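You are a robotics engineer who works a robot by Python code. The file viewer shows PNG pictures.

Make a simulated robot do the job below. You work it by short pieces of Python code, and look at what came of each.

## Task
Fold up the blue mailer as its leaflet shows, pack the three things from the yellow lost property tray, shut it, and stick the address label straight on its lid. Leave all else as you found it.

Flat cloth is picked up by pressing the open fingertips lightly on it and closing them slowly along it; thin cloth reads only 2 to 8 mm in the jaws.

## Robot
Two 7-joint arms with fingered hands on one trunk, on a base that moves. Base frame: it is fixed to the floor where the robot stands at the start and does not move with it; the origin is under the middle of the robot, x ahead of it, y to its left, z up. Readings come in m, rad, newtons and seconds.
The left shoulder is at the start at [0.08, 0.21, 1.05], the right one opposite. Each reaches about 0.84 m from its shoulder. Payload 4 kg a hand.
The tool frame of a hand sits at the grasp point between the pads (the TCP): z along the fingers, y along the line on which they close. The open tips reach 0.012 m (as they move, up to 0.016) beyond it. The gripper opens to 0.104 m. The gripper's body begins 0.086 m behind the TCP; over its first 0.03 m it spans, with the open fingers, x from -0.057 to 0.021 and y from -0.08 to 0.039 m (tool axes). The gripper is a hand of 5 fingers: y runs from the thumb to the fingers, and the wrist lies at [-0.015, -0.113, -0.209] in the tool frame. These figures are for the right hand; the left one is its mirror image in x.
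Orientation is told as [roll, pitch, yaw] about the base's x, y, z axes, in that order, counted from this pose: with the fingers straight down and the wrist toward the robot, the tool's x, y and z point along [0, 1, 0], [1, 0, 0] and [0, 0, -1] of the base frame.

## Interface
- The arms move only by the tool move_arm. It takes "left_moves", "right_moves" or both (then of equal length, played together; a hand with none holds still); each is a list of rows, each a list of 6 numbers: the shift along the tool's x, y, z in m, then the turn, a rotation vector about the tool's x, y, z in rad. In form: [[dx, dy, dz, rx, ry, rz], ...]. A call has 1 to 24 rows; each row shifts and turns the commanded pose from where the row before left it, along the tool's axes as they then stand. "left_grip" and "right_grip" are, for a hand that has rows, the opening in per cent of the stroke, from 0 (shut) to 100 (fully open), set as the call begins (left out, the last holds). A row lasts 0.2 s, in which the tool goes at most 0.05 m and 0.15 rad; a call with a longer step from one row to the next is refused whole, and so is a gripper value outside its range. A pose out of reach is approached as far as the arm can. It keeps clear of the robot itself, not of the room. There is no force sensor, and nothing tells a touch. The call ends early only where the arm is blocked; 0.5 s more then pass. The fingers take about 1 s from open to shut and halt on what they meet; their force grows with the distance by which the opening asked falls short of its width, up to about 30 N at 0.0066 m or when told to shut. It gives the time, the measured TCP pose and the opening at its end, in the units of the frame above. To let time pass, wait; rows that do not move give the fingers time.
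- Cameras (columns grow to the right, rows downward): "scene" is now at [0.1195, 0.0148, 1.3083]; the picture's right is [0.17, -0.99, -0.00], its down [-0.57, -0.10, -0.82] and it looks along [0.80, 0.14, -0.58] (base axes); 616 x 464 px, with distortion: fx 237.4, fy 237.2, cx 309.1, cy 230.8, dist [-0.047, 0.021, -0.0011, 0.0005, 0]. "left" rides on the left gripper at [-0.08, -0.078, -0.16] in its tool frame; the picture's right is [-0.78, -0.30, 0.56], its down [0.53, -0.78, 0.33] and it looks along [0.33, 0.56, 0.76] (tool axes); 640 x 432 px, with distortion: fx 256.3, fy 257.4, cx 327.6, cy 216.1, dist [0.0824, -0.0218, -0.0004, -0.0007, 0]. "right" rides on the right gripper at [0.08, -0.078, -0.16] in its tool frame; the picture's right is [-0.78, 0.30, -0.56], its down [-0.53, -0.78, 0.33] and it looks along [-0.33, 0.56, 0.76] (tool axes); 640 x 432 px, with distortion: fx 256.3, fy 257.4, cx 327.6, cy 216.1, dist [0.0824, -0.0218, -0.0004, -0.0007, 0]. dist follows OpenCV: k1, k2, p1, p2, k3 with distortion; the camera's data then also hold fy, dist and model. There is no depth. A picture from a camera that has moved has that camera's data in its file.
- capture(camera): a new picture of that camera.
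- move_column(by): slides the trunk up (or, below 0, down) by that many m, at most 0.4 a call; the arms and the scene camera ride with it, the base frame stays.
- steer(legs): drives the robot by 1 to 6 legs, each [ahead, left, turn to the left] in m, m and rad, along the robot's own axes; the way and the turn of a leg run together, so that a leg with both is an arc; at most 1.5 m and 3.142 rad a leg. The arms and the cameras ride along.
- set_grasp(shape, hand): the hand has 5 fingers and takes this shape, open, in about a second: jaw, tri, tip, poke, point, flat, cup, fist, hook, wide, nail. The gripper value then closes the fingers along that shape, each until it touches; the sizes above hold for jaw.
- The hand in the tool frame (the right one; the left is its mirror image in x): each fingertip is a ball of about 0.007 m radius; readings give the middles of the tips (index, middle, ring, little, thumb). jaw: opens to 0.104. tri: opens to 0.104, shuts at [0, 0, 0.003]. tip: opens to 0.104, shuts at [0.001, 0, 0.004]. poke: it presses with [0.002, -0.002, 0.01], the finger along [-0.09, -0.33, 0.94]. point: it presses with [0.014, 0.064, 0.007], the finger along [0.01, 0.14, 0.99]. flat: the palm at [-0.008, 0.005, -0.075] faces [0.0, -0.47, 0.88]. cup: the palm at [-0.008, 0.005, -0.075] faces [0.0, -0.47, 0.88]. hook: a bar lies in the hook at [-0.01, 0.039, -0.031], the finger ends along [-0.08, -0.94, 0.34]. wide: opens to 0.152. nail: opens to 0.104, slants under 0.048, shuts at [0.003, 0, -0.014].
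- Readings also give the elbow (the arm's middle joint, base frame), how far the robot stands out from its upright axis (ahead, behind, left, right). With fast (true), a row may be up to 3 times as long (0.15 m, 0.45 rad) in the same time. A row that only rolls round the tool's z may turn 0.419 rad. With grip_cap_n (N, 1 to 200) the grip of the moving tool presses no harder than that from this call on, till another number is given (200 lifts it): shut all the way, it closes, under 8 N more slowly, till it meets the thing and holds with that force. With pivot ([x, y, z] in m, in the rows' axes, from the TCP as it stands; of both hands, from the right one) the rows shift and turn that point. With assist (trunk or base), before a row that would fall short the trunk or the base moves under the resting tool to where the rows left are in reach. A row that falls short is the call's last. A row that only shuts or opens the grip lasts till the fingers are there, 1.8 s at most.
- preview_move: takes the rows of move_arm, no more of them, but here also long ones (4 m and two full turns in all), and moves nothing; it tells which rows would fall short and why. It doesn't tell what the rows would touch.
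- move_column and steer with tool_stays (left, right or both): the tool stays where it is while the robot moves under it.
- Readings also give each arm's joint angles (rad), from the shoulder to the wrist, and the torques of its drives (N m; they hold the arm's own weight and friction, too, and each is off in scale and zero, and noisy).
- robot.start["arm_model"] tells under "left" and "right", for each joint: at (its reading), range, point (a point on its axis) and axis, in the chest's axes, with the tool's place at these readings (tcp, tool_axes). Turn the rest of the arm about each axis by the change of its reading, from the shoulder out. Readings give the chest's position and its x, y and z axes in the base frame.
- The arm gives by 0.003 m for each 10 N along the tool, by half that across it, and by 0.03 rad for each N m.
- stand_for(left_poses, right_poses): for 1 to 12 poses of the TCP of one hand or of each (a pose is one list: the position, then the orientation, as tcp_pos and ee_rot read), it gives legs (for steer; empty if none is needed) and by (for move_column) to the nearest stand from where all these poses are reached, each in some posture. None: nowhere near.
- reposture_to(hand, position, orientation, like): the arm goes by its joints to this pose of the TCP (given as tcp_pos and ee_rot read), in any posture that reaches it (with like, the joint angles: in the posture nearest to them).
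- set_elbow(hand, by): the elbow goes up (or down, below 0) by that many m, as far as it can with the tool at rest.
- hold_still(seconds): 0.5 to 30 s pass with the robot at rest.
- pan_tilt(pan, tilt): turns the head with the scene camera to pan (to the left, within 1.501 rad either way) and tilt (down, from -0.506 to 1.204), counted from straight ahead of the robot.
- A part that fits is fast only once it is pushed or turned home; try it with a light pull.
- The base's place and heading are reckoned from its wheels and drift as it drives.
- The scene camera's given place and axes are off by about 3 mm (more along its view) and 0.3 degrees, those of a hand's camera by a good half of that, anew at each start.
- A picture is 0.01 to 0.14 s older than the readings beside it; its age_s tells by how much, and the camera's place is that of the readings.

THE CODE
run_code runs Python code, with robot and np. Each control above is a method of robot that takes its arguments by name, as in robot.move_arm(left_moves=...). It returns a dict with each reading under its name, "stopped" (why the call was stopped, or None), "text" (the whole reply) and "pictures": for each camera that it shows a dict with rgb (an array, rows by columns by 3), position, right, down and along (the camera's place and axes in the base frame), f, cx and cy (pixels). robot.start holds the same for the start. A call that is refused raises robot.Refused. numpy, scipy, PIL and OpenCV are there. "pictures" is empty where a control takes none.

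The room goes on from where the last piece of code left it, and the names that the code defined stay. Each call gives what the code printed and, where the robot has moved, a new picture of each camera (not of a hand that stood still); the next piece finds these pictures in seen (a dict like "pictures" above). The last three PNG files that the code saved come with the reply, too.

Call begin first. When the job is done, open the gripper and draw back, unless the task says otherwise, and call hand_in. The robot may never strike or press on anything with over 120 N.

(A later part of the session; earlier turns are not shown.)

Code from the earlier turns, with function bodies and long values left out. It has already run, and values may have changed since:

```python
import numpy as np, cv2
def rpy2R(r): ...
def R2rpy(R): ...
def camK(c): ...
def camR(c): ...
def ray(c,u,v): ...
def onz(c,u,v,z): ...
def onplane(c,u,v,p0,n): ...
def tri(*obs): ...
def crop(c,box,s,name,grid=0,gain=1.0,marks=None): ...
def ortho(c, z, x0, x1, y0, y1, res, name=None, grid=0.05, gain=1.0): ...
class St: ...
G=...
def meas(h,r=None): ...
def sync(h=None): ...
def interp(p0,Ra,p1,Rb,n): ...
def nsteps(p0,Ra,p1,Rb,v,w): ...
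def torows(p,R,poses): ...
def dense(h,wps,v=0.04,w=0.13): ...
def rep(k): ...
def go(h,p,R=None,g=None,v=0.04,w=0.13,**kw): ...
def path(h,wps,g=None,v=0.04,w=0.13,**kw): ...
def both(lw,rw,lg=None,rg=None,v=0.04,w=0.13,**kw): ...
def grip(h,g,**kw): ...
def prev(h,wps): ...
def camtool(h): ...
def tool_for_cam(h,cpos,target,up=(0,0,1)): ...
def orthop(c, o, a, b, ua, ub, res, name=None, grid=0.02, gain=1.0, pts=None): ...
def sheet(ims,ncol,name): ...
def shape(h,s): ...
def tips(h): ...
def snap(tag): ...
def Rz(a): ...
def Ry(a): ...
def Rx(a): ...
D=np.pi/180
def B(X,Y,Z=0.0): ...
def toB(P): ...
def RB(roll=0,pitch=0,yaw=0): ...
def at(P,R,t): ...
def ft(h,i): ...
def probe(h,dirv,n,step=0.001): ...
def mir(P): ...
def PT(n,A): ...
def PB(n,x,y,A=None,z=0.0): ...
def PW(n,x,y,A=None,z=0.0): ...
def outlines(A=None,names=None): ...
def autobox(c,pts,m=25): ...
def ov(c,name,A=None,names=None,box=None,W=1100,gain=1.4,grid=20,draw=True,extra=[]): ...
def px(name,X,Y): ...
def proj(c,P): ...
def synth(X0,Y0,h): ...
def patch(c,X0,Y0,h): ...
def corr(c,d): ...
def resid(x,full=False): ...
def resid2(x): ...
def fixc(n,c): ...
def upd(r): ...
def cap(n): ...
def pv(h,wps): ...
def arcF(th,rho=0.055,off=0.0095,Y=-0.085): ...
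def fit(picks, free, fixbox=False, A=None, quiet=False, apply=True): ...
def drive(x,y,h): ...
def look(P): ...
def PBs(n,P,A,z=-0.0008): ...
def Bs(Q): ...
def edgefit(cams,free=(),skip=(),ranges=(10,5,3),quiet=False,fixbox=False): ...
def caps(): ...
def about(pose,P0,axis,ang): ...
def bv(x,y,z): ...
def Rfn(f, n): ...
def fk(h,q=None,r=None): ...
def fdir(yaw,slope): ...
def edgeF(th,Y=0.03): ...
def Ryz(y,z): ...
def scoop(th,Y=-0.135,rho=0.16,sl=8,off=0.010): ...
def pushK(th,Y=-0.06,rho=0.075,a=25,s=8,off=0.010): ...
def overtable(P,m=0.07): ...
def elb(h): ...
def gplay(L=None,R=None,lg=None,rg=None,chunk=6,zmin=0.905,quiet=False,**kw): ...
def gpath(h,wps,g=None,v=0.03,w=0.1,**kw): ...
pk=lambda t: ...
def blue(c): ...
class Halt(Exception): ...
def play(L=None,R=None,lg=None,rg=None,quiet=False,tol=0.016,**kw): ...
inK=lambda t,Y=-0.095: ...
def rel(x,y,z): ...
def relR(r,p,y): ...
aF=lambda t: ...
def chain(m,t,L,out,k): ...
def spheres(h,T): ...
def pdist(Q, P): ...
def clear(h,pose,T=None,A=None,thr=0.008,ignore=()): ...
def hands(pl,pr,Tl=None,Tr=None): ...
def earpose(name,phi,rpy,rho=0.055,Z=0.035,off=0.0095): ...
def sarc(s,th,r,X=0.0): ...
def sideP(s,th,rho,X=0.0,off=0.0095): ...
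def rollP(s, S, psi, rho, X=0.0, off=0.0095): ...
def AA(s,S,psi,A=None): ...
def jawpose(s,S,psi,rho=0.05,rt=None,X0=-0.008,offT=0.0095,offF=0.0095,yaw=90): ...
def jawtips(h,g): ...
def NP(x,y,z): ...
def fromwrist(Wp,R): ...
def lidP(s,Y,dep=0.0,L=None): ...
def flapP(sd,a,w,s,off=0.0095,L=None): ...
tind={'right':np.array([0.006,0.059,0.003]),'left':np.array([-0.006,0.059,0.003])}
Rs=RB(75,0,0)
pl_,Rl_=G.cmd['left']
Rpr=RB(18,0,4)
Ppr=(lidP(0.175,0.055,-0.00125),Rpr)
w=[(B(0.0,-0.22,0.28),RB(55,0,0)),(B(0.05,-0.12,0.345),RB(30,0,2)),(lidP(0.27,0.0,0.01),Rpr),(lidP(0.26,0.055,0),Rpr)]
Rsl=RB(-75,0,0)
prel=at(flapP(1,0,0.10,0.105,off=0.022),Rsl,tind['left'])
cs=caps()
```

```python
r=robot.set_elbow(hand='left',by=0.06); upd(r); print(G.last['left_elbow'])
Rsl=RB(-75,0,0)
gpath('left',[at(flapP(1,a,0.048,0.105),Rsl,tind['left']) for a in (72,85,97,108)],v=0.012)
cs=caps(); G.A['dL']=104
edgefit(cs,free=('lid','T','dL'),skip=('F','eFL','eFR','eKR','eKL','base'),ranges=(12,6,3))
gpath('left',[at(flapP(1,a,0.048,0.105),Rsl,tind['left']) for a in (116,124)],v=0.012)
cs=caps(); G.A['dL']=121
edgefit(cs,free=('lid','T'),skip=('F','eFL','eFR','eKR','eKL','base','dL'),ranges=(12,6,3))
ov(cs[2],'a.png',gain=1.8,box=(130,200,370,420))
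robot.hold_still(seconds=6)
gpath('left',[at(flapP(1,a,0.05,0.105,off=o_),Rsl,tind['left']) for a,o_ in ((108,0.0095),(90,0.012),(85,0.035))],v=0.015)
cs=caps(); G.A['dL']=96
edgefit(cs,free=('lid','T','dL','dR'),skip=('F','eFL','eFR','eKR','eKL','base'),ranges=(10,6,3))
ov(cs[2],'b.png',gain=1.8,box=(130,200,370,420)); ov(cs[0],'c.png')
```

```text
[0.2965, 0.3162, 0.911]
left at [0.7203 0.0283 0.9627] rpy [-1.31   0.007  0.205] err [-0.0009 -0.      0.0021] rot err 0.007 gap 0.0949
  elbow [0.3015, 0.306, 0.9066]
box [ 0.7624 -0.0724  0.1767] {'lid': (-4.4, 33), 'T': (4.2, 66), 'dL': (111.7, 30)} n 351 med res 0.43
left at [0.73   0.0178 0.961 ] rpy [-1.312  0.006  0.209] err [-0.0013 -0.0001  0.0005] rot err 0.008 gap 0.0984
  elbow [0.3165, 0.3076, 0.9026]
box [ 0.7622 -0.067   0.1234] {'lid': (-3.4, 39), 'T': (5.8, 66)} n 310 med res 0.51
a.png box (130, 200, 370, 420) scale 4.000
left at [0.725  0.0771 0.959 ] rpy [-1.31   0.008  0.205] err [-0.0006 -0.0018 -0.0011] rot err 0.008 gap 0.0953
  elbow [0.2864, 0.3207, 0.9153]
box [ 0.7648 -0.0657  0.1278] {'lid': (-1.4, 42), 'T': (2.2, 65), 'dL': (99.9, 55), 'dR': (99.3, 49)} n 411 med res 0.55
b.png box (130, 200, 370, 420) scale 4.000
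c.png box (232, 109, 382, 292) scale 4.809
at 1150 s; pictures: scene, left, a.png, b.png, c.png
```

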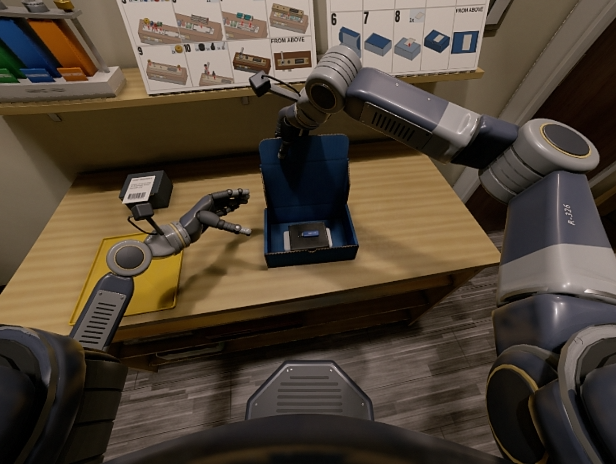

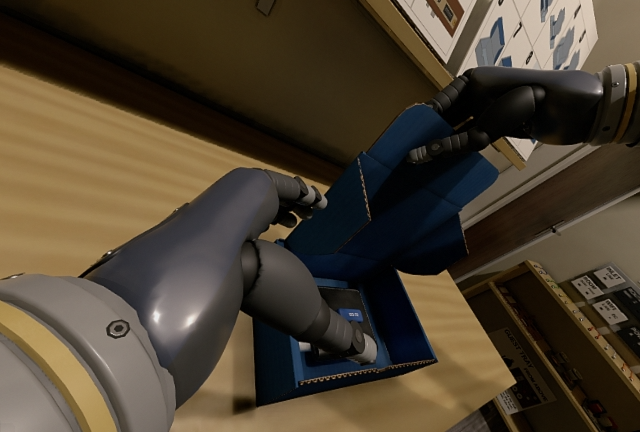

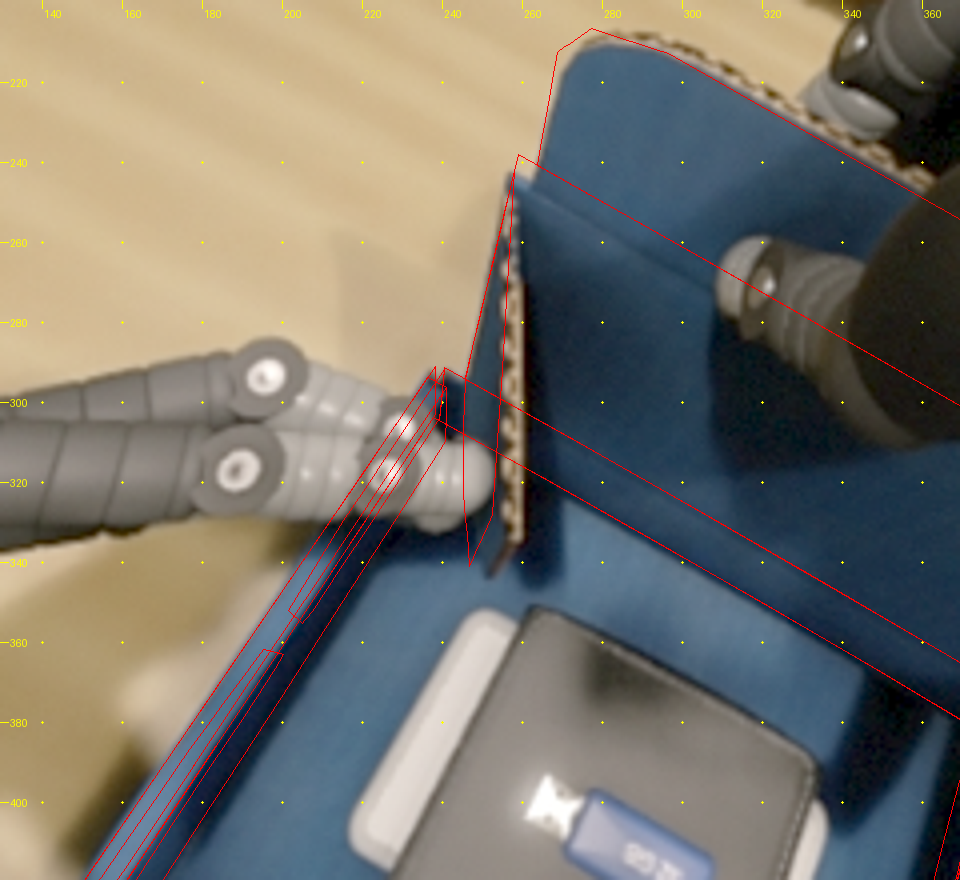

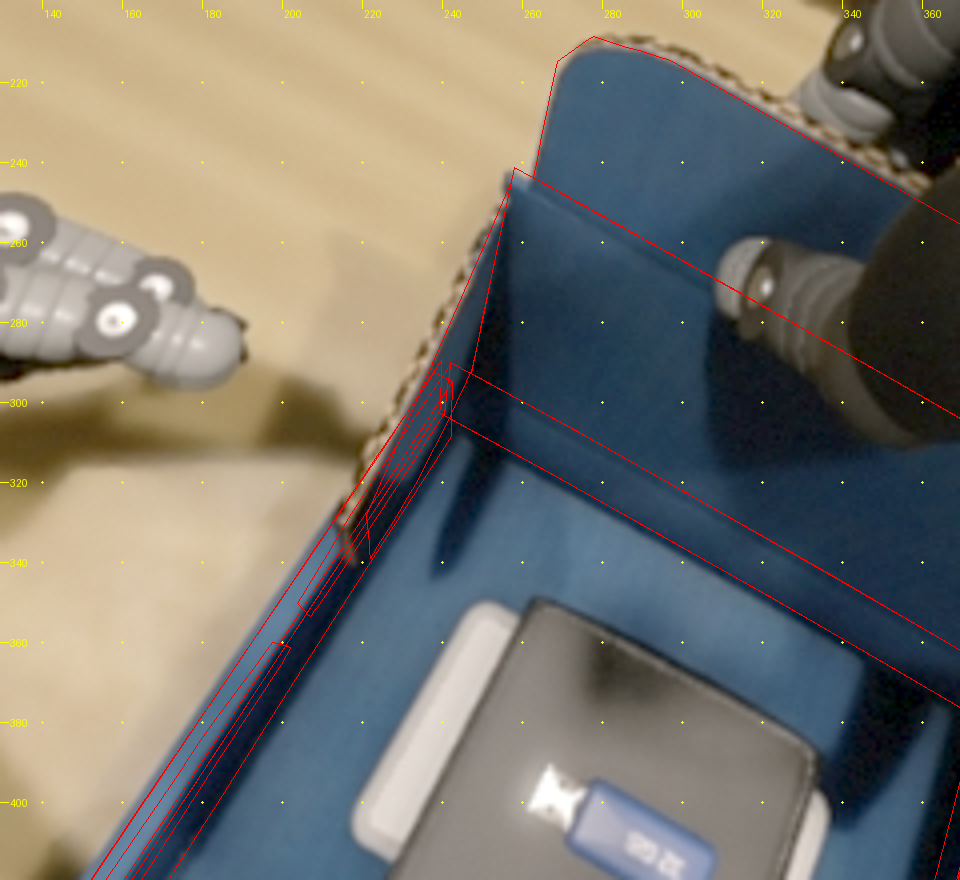

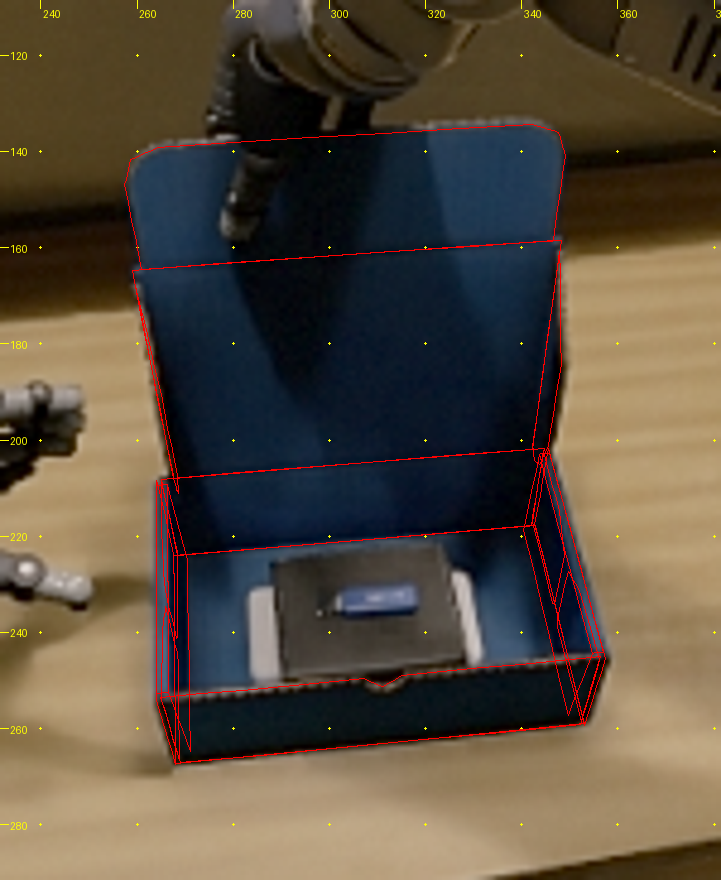

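```python
grip('right',35)
pr_,Rr_=G.cmd['right']
gpath('right',[(pr_+np.array([0,0,0.09]),Rr_),(B(0.06,-0.08,0.35),RB(0,0,60))],v=0.035)
gpath('left',[(B(-0.06,0.21,0.21),RB(-75,0,5))],v=0.035)
shape('right','point'); shape('left','point')
TT={}
for h in ('left','right'):
    pm,Rm=meas(h); TT[h]=np.array([Rm.T@(t-pm) for t in tips(h)]); print(h,np.round(TT[h],4).tolist())
cs=caps(); edgefit(cs,free=('lid','T','dL','dR'),skip=('F','eFL','eFR','eKR','eKL','base'),ranges=(8,5,3))
def tuckP(L,th,rho,Y,off=0.0095):
    t=th*D
    return lidP(0.1498+rho*np.cos(t)+off*np.sin(t),Y,rho*np.sin(t)-off*np.cos(t),L)
def AL(L,T):
    A=dict(G.A); A['lid']=L; A['T']=T; return A
res=[]
for roll in (-90,-80,-70):
  for yaw in (35,45,55,65):
    for pit in (0,-10,-20):
      R=RB(roll,pit,yaw); q=at(lidP(0.128,0.0,0.008,0),R,TT['left'][0])
      c=clear('left',q,A=AL(0,100),thr=0.006,ignore=('lid',))
      Wp=q[0]+R@np.array([0.015,-0.113,-0.209])
      print(roll,pit,yaw,np.round(toB(Wp),3),np.round(R[:,2]@np.array([0,0,1]),2),c)
```

```text
right at [0.8463 0.0008 1.0322] rpy [0.319 0.001 0.239] err [-0.0013  0.0007  0.0009] rot err 0.010 gap 0.0372
right at [ 0.8337 -0.1378  1.134 ] rpy [-0.001  0.     1.179] err [-0.0009 -0.0004  0.001 ] rot err 0.004 gap 0.0375
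  elbow [0.6128, -0.4274, 1.1857]
left at [0.6781 0.1324 0.9947] rpy [-1.306 -0.002  0.216] err [-0.0005 -0.0026  0.0017] rot err 0.004 gap 0.0953
  elbow [0.2344, 0.3971, 1.0537]
left [[-0.0139, 0.0645, -0.001], [0.0101, -0.0087, -0.0531], [0.0251, -0.0108, -0.06], [0.0368, -0.0099, -0.0631], [-0.0181, 0.0331, -0.027]]
right [[0.0142, 0.0633, 0.0004], [-0.01, -0.0067, -0.0571], [-0.0255, -0.0091, -0.0631], [-0.0365, -0.0101, -0.0671], [0.0169, 0.0309, -0.0266]]
box [ 0.7649 -0.0665  0.1245] {'lid': (-0.8, 29), 'T': (-0.3, 90), 'dL': (98.1, 54), 'dR': (99.1, 30)} n 485 med res 0.58
-90 0 35 [-0.191  0.069  0.173] -0.0 ['lid/indextip 0', 'T/thumb2 -3']
-90 -10 35 [-0.185  0.073  0.142] -0.0 ['lid/indextip 0', 'T/thumb2 6']
-90 -20 35 [-0.174  0.08   0.114] -0.0 ['lid/indextip 0']
-90 0 45 [-0.199  0.022  0.173] -0.0 ['lid/indextip 0', 'T/thumb1 -4']
-90 -10 45 [-0.193  0.027  0.142] 0.0 ['lid/indextip 0', 'T/thumb2 6']
-90 -20 45 [-0.184  0.036  0.114] -0.0 ['lid/indextip 0']
-90 0 55 [-0.198 -0.026  0.173] -0.0 ['lid/indextip 0', 'T/thumb1 -4']
-90 -10 55 [-0.194 -0.02   0.142] -0.0 ['lid/indextip 1']
-90 -20 55 [-0.187 -0.009  0.114] 0.0 ['lid/indextip 0']
-90 0 65 [-0.19  -0.073  0.173] -0.0 ['lid/indextip 1', 'T/thumb1 -4']
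-90 -10 65 [-0.186 -0.066  0.142] -0.0 ['lid/indextip 1']
-90 -20 65 [-0.181 -0.054  0.114] -0.0 ['lid/indextip 0']
-80 0 35 [-0.192  0.07   0.209] -0.17 ['lid/indextip 0', 'T/thumb2 -8']
-80 -10 35 [-0.191  0.071  0.178] -0.17 ['lid/indextip 0', 'T/index0 -2']
-80 -20 35 [-0.185  0.075  0.148] -0.16 ['lid/indextip 0', 'T/index0 1']
-80 0 45 [-0.2    0.023  0.209] -0.17 ['lid/indextip 1', 'T/thumb1 -9']
-80 -10 45 [-0.199  0.024  0.178] -0.17 ['lid/indextip 0', 'T/index0 -3']
-80 -20 45 [-0.194  0.029  0.148] -0.16 ['lid/indextip 0', 'T/index0 0']
-80 0 55 [-0.2   -0.025  0.209] -0.17 ['lid/indextip 0', 'T/thumb1 -8']
-80 -10 55 [-0.199 -0.024  0.178] -0.17 ['lid/indextip 1', 'T/index0 -2']
-80 -20 55 [-0.195 -0.018  0.148] -0.16 ['lid/indextip 0', 'T/index0 -0']
-80 0 65 [-0.191 -0.072  0.209] -0.17 ['lid/indextip 0', 'T/thumb1 -10']
-80 -10 65 [-0.191 -0.071  0.178] -0.17 ['lid/indextip 0', 'T/index0 -2']
-80 -20 65 [-0.188 -0.065  0.148] -0.16 ['lid/indextip 0', 'T/index0 -1']
-70 0 35 [-0.189  0.066  0.246] -0.34 ['lid/indextip 0', 'T/index0 -10']
-70 -10 35 [-0.193  0.064  0.214] -0.34 ['lid/indextip 0', 'T/index0 -10']
-70 -20 35 [-0.193  0.064  0.182] -0.32 ['lid/indextip 0', 'T/index0 -10']
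-70 0 45 [-0.197  0.02   0.246] -0.34 ['lid/indextip 1', 'T/thumb2 -10']
-70 -10 45 [-0.2    0.016  0.214] -0.34 ['lid/indextip 0', 'T/index0 -10']
-70 -20 45 [-0.2    0.017  0.182] -0.32 ['lid/indextip 0', 'T/index0 -9']
-70 0 55 [-0.196 -0.028  0.246] -0.34 ['lid/indextip 0', 'T/thumb2 -10']
-70 -10 55 [-0.199 -0.032  0.214] -0.34 ['lid/indextip 1', 'T/index0 -10']
-70 -20 55 [-0.199 -0.031  0.182] -0.32 ['lid/indextip 0', 'T/index0 -9']
-70 0 65 [-0.187 -0.074  0.246] -0.34 ['lid/indextip 0', 'T/thumb1 -10']
-70 -10 65 [-0.189 -0.079  0.214] -0.34 ['lid/indextip 0', 'T/index0 -9']
-70 -20 65 [-0.189 -0.078  0.182] -0.32 ['lid/indextip 0', 'T/index0 -10']
at 1163 s; pictures: scene, right, left
```

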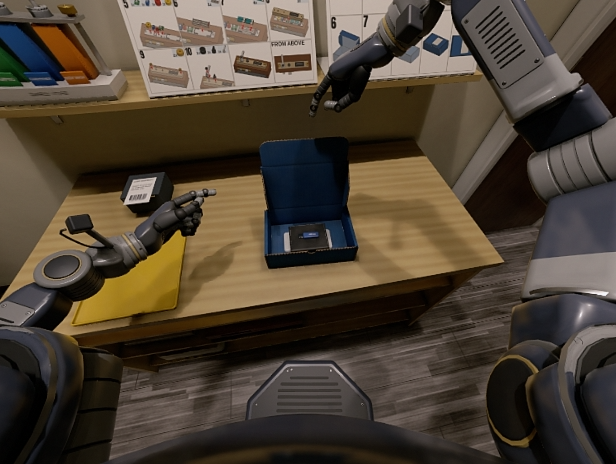

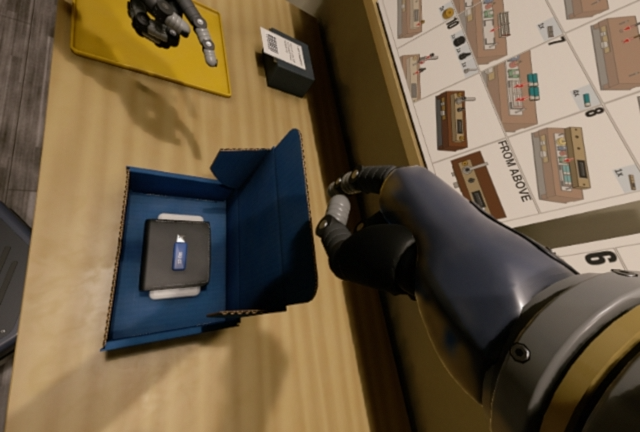

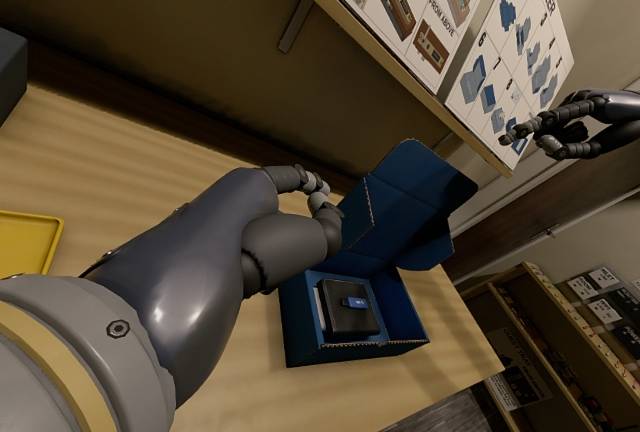

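```python
Rst=RB(-90,-10,38); Pst=at(lidP(0.124,0.0,0.008,0),Rst,TT['left'][0])
wl=[at(B(-0.06,0.14,0.2),RB(-85,-5,20),TT['left'][0]),at(B(-0.04,0.06,0.198),Rst,TT['left'][0]),at(B(0.03,0.015,0.198),Rst,TT['left'][0]),Pst]
for q in wl: print(clear('left',q,thr=0.012))
print(pv('left',wl))
trr=TT['right'][0]
for yaw in (70,90):
  for pit in (-15,0,10):
    W=[]; out=[]
    for L,th in [(0,0),(0,25),(0,50),(0,75),(0,98),(15,92),(30,92),(45,92)]:
        q=at(tuckP(L,th,0.047,-0.005),RB(0,pit,yaw),trr); W.append(q)
        out.append((L,th,[c for c in clear('right',q,A=AL(L,th),thr=0.005) if 'indextip' not in c]))
    print(yaw,pit,[o_ for o_ in out if o_[2]],hands(Pst,W[4]),str(pv('right',W))[:120])
```

```text
[]
[]
[]
['lid/indextip 2']
left hand would fall short: row 1, 2 (row 1: joint 1, 5 at its end (1 is at the shoulder); short by 0.085 m and 0.244 rad; another posture of the arm reaches the last pose; with assist the robot looks for a place from which the ro
70 -15 [(0, 0, ['T/middle1 -2']), (0, 25, ['T/thumbtip -6']), (0, 50, ['T/thumb1 -3']), (45, 92, ['lid/little0 4'])] thumbtip/indextip 17 every row is in reach
70 0 [] thumbtip/indextip 17 every row is in reach
70 10 [] thumbtip/indextip 17 every row is in reach
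90 -15 [(0, 0, ['T/thumb1 -9']), (0, 25, ['T/thumb1 -2']), (30, 92, ['lid/ring1 3']), (45, 92, ['lid/ring1 -9', 'T/ring1 -8'])] thumbtip/indextip 17 every row is in reach
90 0 [(0, 0, ['T/thumb1 -2']), (45, 92, ['lid/ring0 3'])] thumbtip/indextip 17 every row is in reach
90 10 [] thumbtip/indextip 17 every row is in reach
at 1163 s; pictures: scene
```

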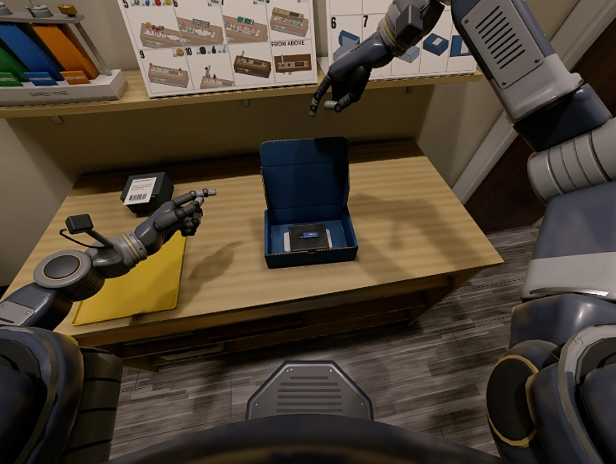

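```python
print(G.last['left_joint angles'],G.last['left_elbow'])
r=robot.set_elbow(hand='left',by=-0.1); upd(r); print(G.last['left_joint angles'],G.last['left_elbow'])
tll=TT['left'][0]
wl=[at(B(-0.012,0.13,0.2),RB(-85,-5,15),tll),at(B(-0.012,0.05,0.198),RB(-90,-10,32),tll),at(B(0.035,0.01,0.198),Rst,tll),Pst]
for q in wl: print(clear('left',q,thr=0.012))
print(pv('left',wl))
```

```text
[1.869, 1.218, -1.874, 2.053, 2.4, -0.466, 0.054] [0.2344, 0.3971, 1.0537]
[1.868, 1.218, -1.874, 2.053, 2.4, -0.466, 0.054] [0.2344, 0.3971, 1.0537]
[]
[]
[]
['lid/indextip 4']
left hand would fall short: row 1, 2 (row 1: joint 1, 5 at its end (1 is at the shoulder); short by 0.029 m and 0.07 rad; another posture of the arm reaches the last pose; with assist the robot looks for a place from which the row
at 1164 s; pictures: scene, left
```

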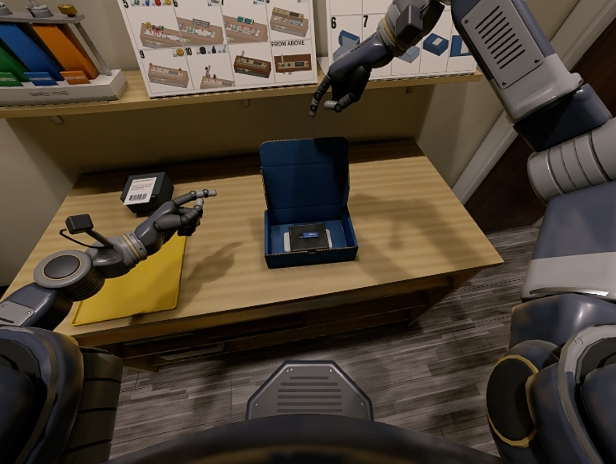

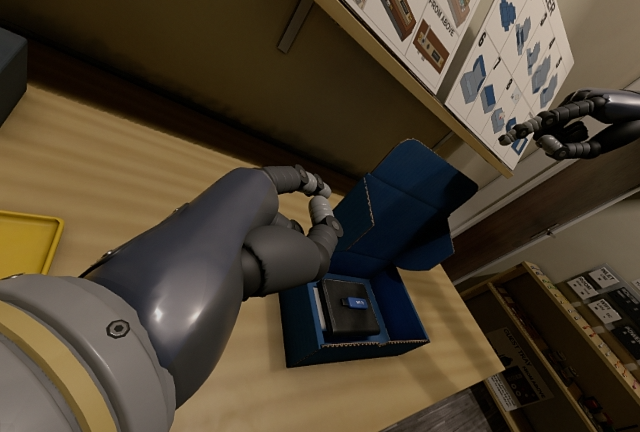

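```python
gpath('left',[at(B(0.06,0.19,0.21),RB(-75,0,0),tll)],v=0.035)
r=robot.set_elbow(hand='left',by=-0.13); upd(r); print(G.last['left_joint angles'],G.last['left_elbow'])
wl0=[at(B(0.0,0.16,0.2),RB(-78,0,3),tll)]
print(pv('left',wl0+wl))
```

```text
left at [0.7365 0.1225 0.9808] rpy [-1.307  0.     0.118] err [ 0.     -0.0016  0.0015] rot err 0.007 gap 0.0961
  elbow [0.311, 0.4097, 1.0378]
[1.58, 0.653, -1.36, 1.82, 1.733, -0.976, 0.407] [0.3152, 0.313, 0.9086]
every row is in reach
at 1166 s; pictures: scene, left
```

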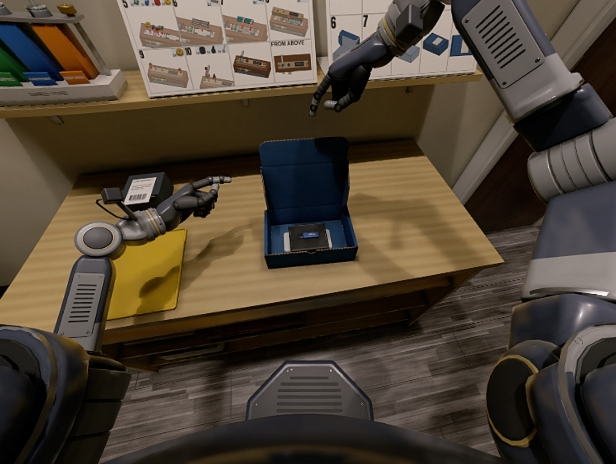

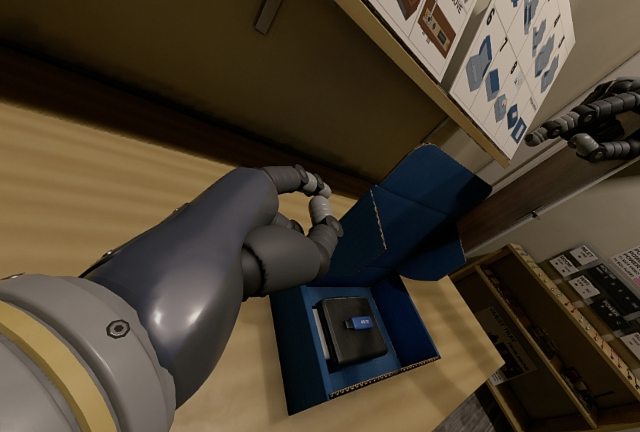

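```python
gpath('left',wl0+wl[:3],v=0.03)
pm,Rm=meas('left'); tll=Rm.T@(tips('left')[0]-pm); print(tll)
Pst=at(lidP(0.124,0.0,0.0075,0),Rst,tll)
gpath('left',[Pst],v=0.015)
print(np.round([toB(t) for t in tips('left')],4).tolist(), toB(lidP(0.124,0,0)))
Rt=RB(0,3,70)
gpath('right',[at(tuckP(0,0,0.11,-0.005,off=0.02),Rt,trr),at(tuckP(0,0,0.047,-0.005,off=0.016),Rt,trr)],v=0.025)
print(np.round([toB(t) for t in tips('right')],4).tolist())
cs=caps(); edgefit(cs,free=('lid','T'),skip=('F','eFL','eFR','eKR','eKL','base'),ranges=(8,5,3))
ov(cs[0],'a.png',box=(200,80,420,300)); ov(cs[1],'b.png',gain=1.8); ov(cs[2],'c.png',gain=1.8)
```

```text
left at [ 0.754  -0.0985  0.9564] rpy [-1.568 -0.177  0.787] err [-0.002  -0.0023  0.0003] rot err 0.004 gap 0.0961
  elbow [0.295, 0.1515, 0.8545]
[-0.0136  0.063  -0.0013]
left at [ 0.7984 -0.1026  0.9564] rpy [-1.568 -0.177  0.787] err [ 0.0011 -0.0021  0.0001] rot err 0.004 gap 0.0961
  elbow [0.338, 0.1457, 0.8494]
[[0.075, -0.0023, 0.1979], [-0.0102, 0.0018, 0.1627], [-0.0146, 0.0067, 0.1477], [-0.0153, 0.0106, 0.1354], [0.0343, -0.0019, 0.1962]] [0.0834 0.     0.1974]
right at [ 0.8635 -0.1235  1.057 ] rpy [0.003 0.047 1.351] err [-0.0006  0.0004  0.0005] rot err 0.008 gap 0.0958
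  elbow [0.6312, -0.3934, 1.1532]
[[0.0982, -0.0055, 0.2706], [0.099, -0.076, 0.3313], [0.1129, -0.0833, 0.3374], [0.123, -0.0877, 0.3414], [0.0858, -0.0329, 0.2992]]
box [ 0.7582 -0.0686  0.1481] {'lid': (-6.5, 25), 'T': (12.8, 83)} n 417 med res 0.86
a.png box (200, 80, 420, 300) scale 4.000
b.png box (0, 0, 489, 432) scale 2.037
c.png box (21, 55, 360, 353) scale 2.953
at 1177 s; pictures: scene, right, left, a.png, b.png, c.png
```

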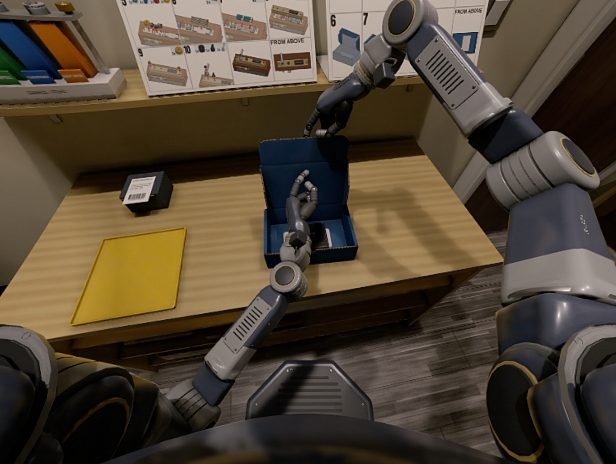

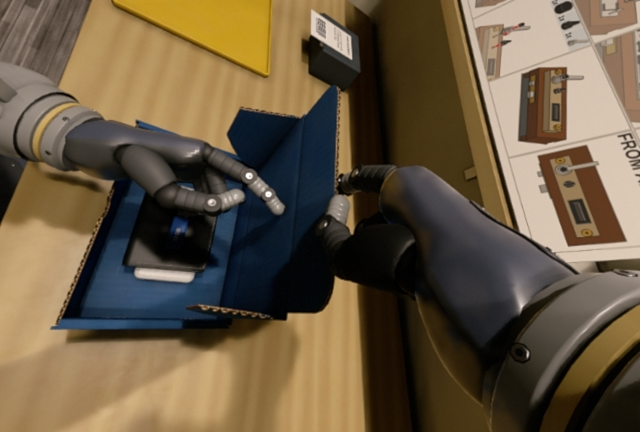

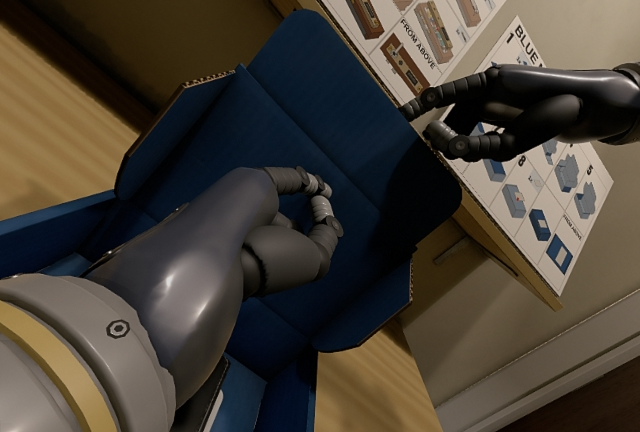

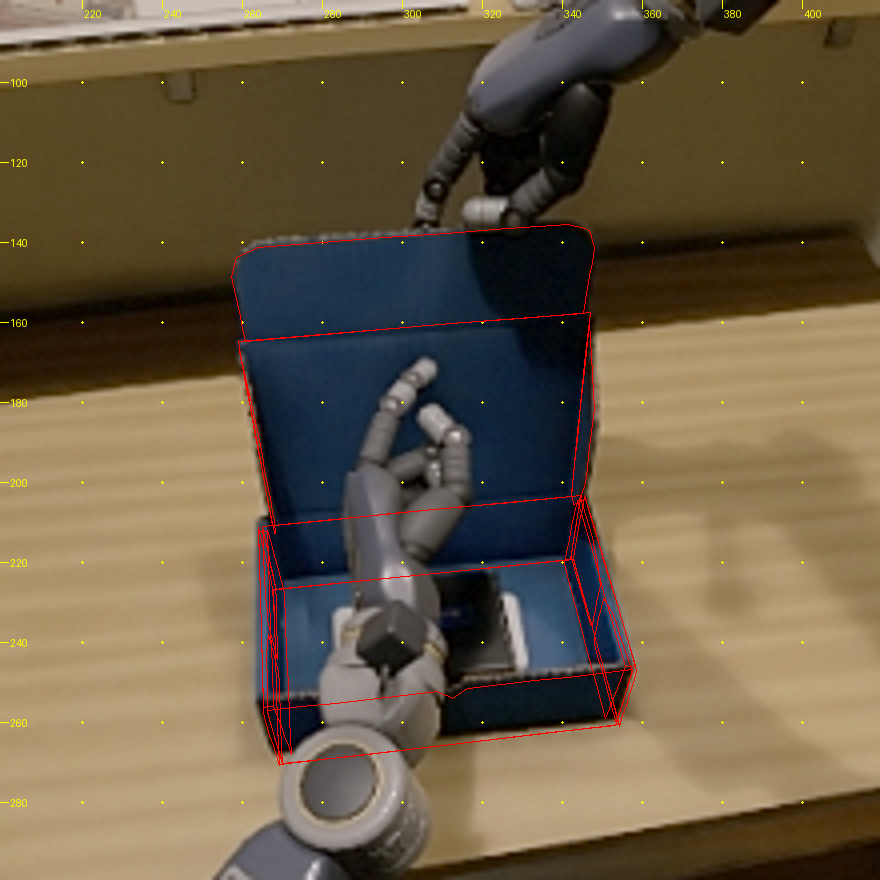

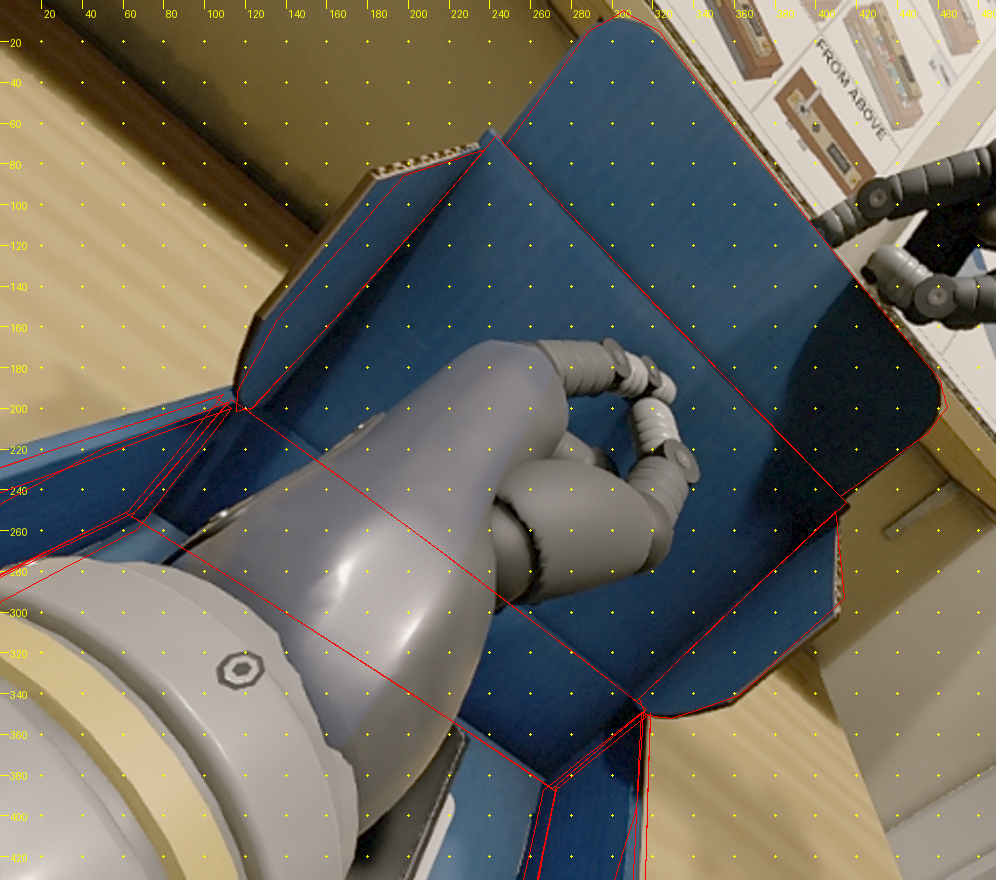

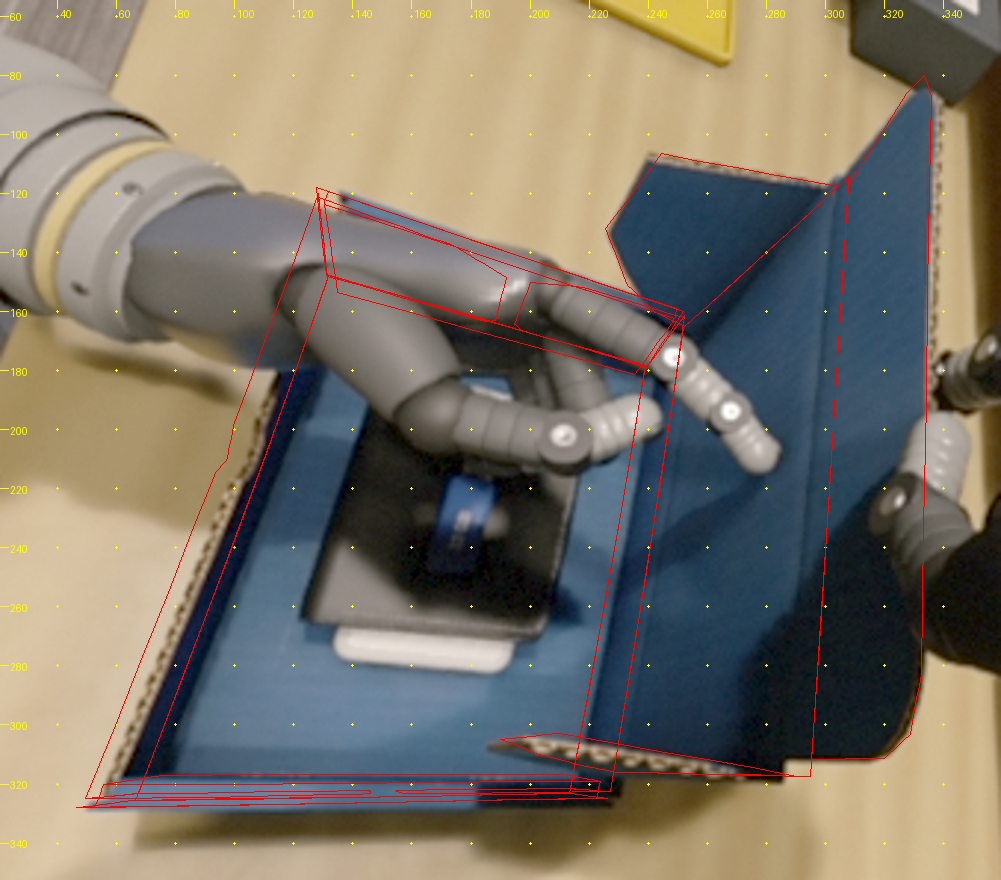

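```python
G.box=[0.7649,-0.0665,0.1245]; G.A['lid']=0; G.A['T']=0
gpath('right',[at(tuckP(0,th,0.047,-0.005),Rt,trr) for th in (0,15,30,45,58)],v=0.012)
print(np.round([toB(t) for t in tips('left')],4)[0],np.round([toB(t) for t in tips('right')],4)[0])
cs=caps(); G.A['T']=54
ov(cs[0],'a.png',box=(200,80,420,300)); ov(cs[1],'b.png',gain=1.8); ov(cs[2],'c.png',gain=1.8)
```

```text
right at [ 0.8133 -0.1283  1.045 ] rpy [-0.001  0.042  1.337] err [-0.      0.0019  0.0012] rot err 0.014 gap 0.096
  elbow [0.6135, -0.4346, 1.1352]
[ 0.0718 -0.0021  0.1969] [ 0.0495 -0.0046  0.2592]
a.png box (200, 80, 420, 300) scale 4.000
b.png box (0, 0, 503, 432) scale 2.037
c.png box (93, 63, 365, 355) scale 3.014
at 1180 s; pictures: scene, right, left, a.png, b.png, c.png
```

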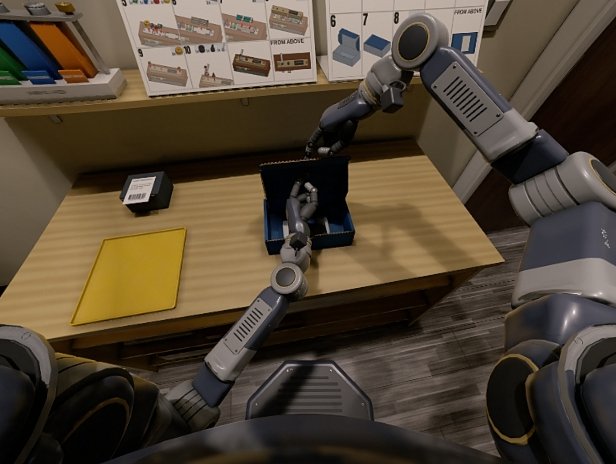

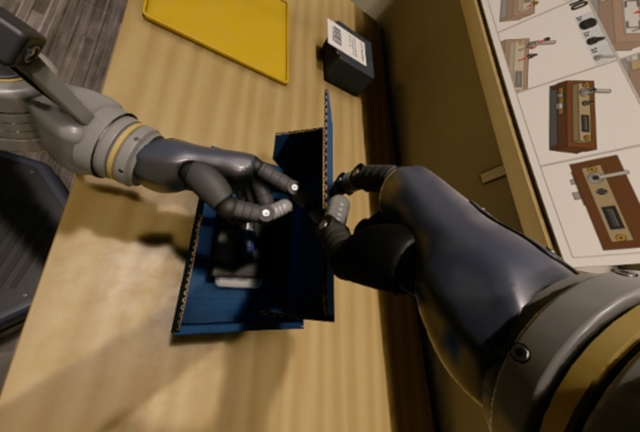

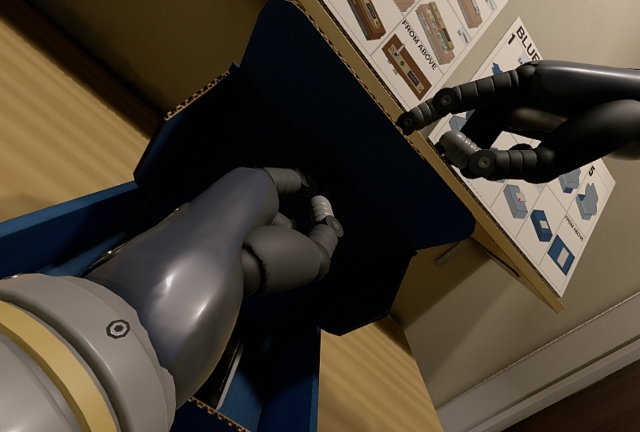

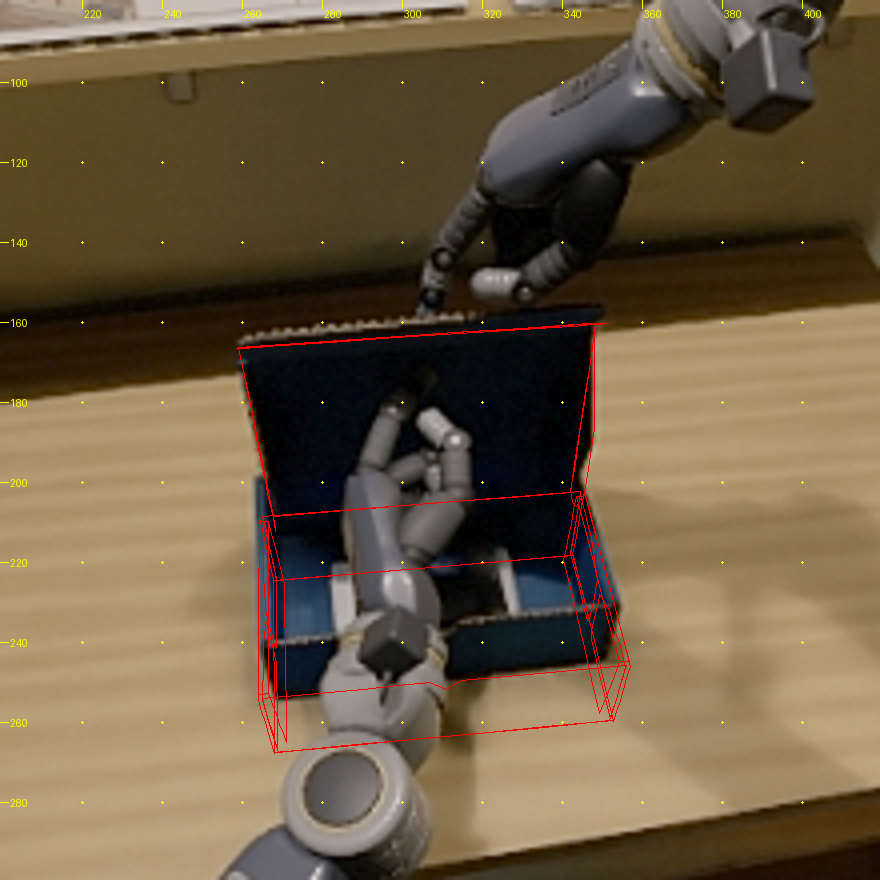

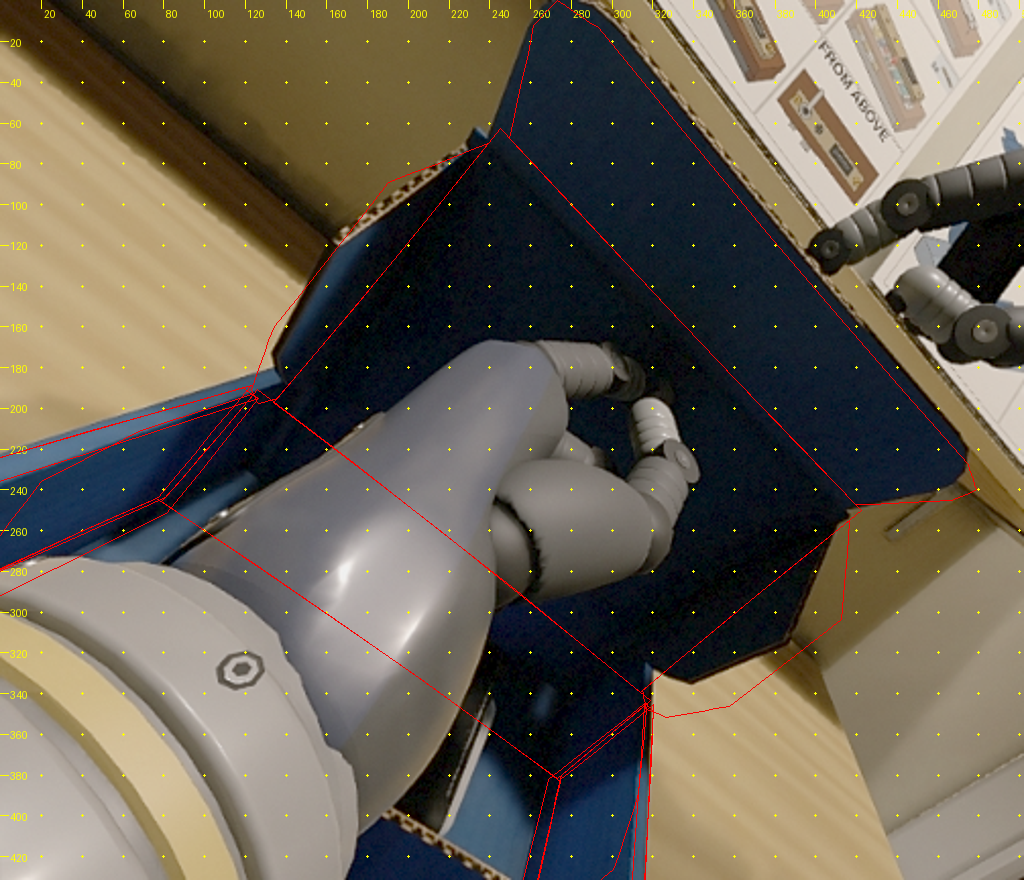

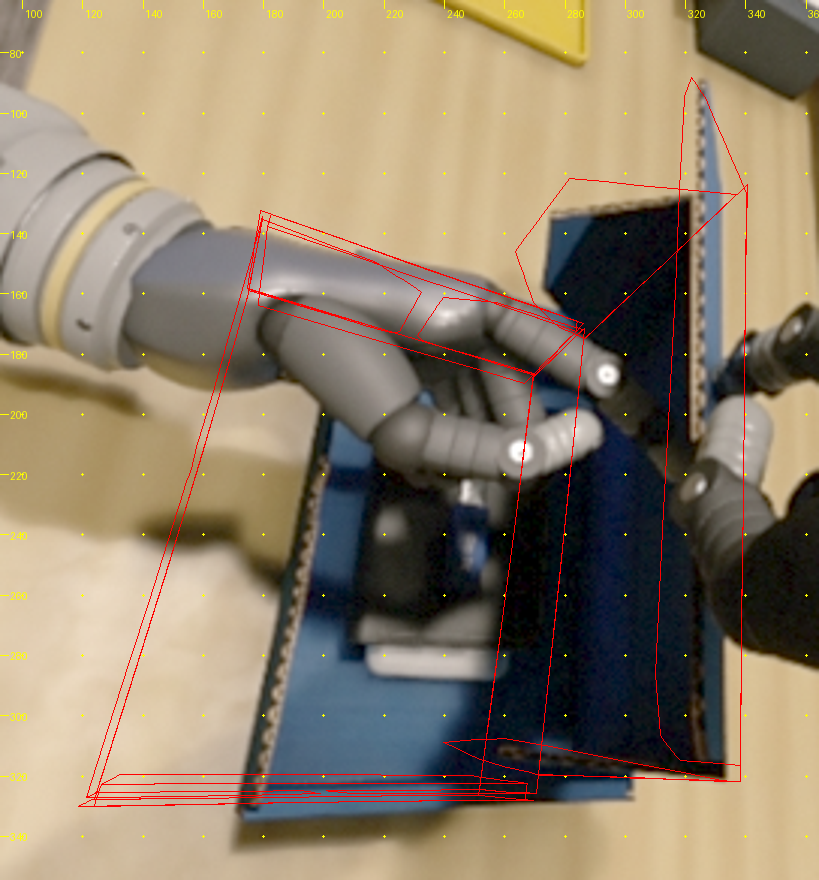

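```python
b0=list(G.box); p_=B(0.047,0,0); G.box=[p_[0],p_[1],0.125]; G.A['lid']=21; G.A['T']=26
edgefit(cs,free=('lid','T'),skip=('eFL','eFR','eKR','eKL','base','F'),ranges=(14,8,5,3))
print(np.round([toB(t) for t in tips('left')],4)[0],np.round([toB(t) for t in tips('right')],4)[0])
ov(cs[0],'a.png',box=(200,80,420,300)); ov(cs[1],'b.png',gain=1.8); ov(cs[2],'c.png',gain=1.8)
```

```text
box [ 0.8067 -0.0601  0.1557] {'lid': (18.5, 29), 'T': (23.1, 77)} n 348 med res 0.82
[ 0.0294 -0.0042  0.1969] [ 0.0071 -0.0061  0.2592]
a.png box (200, 80, 420, 300) scale 4.000
b.png box (0, 0, 501, 432) scale 2.037
c.png box (143, 60, 357, 355) scale 2.983
at 1180 s; pictures: a.png, b.png, c.png
```

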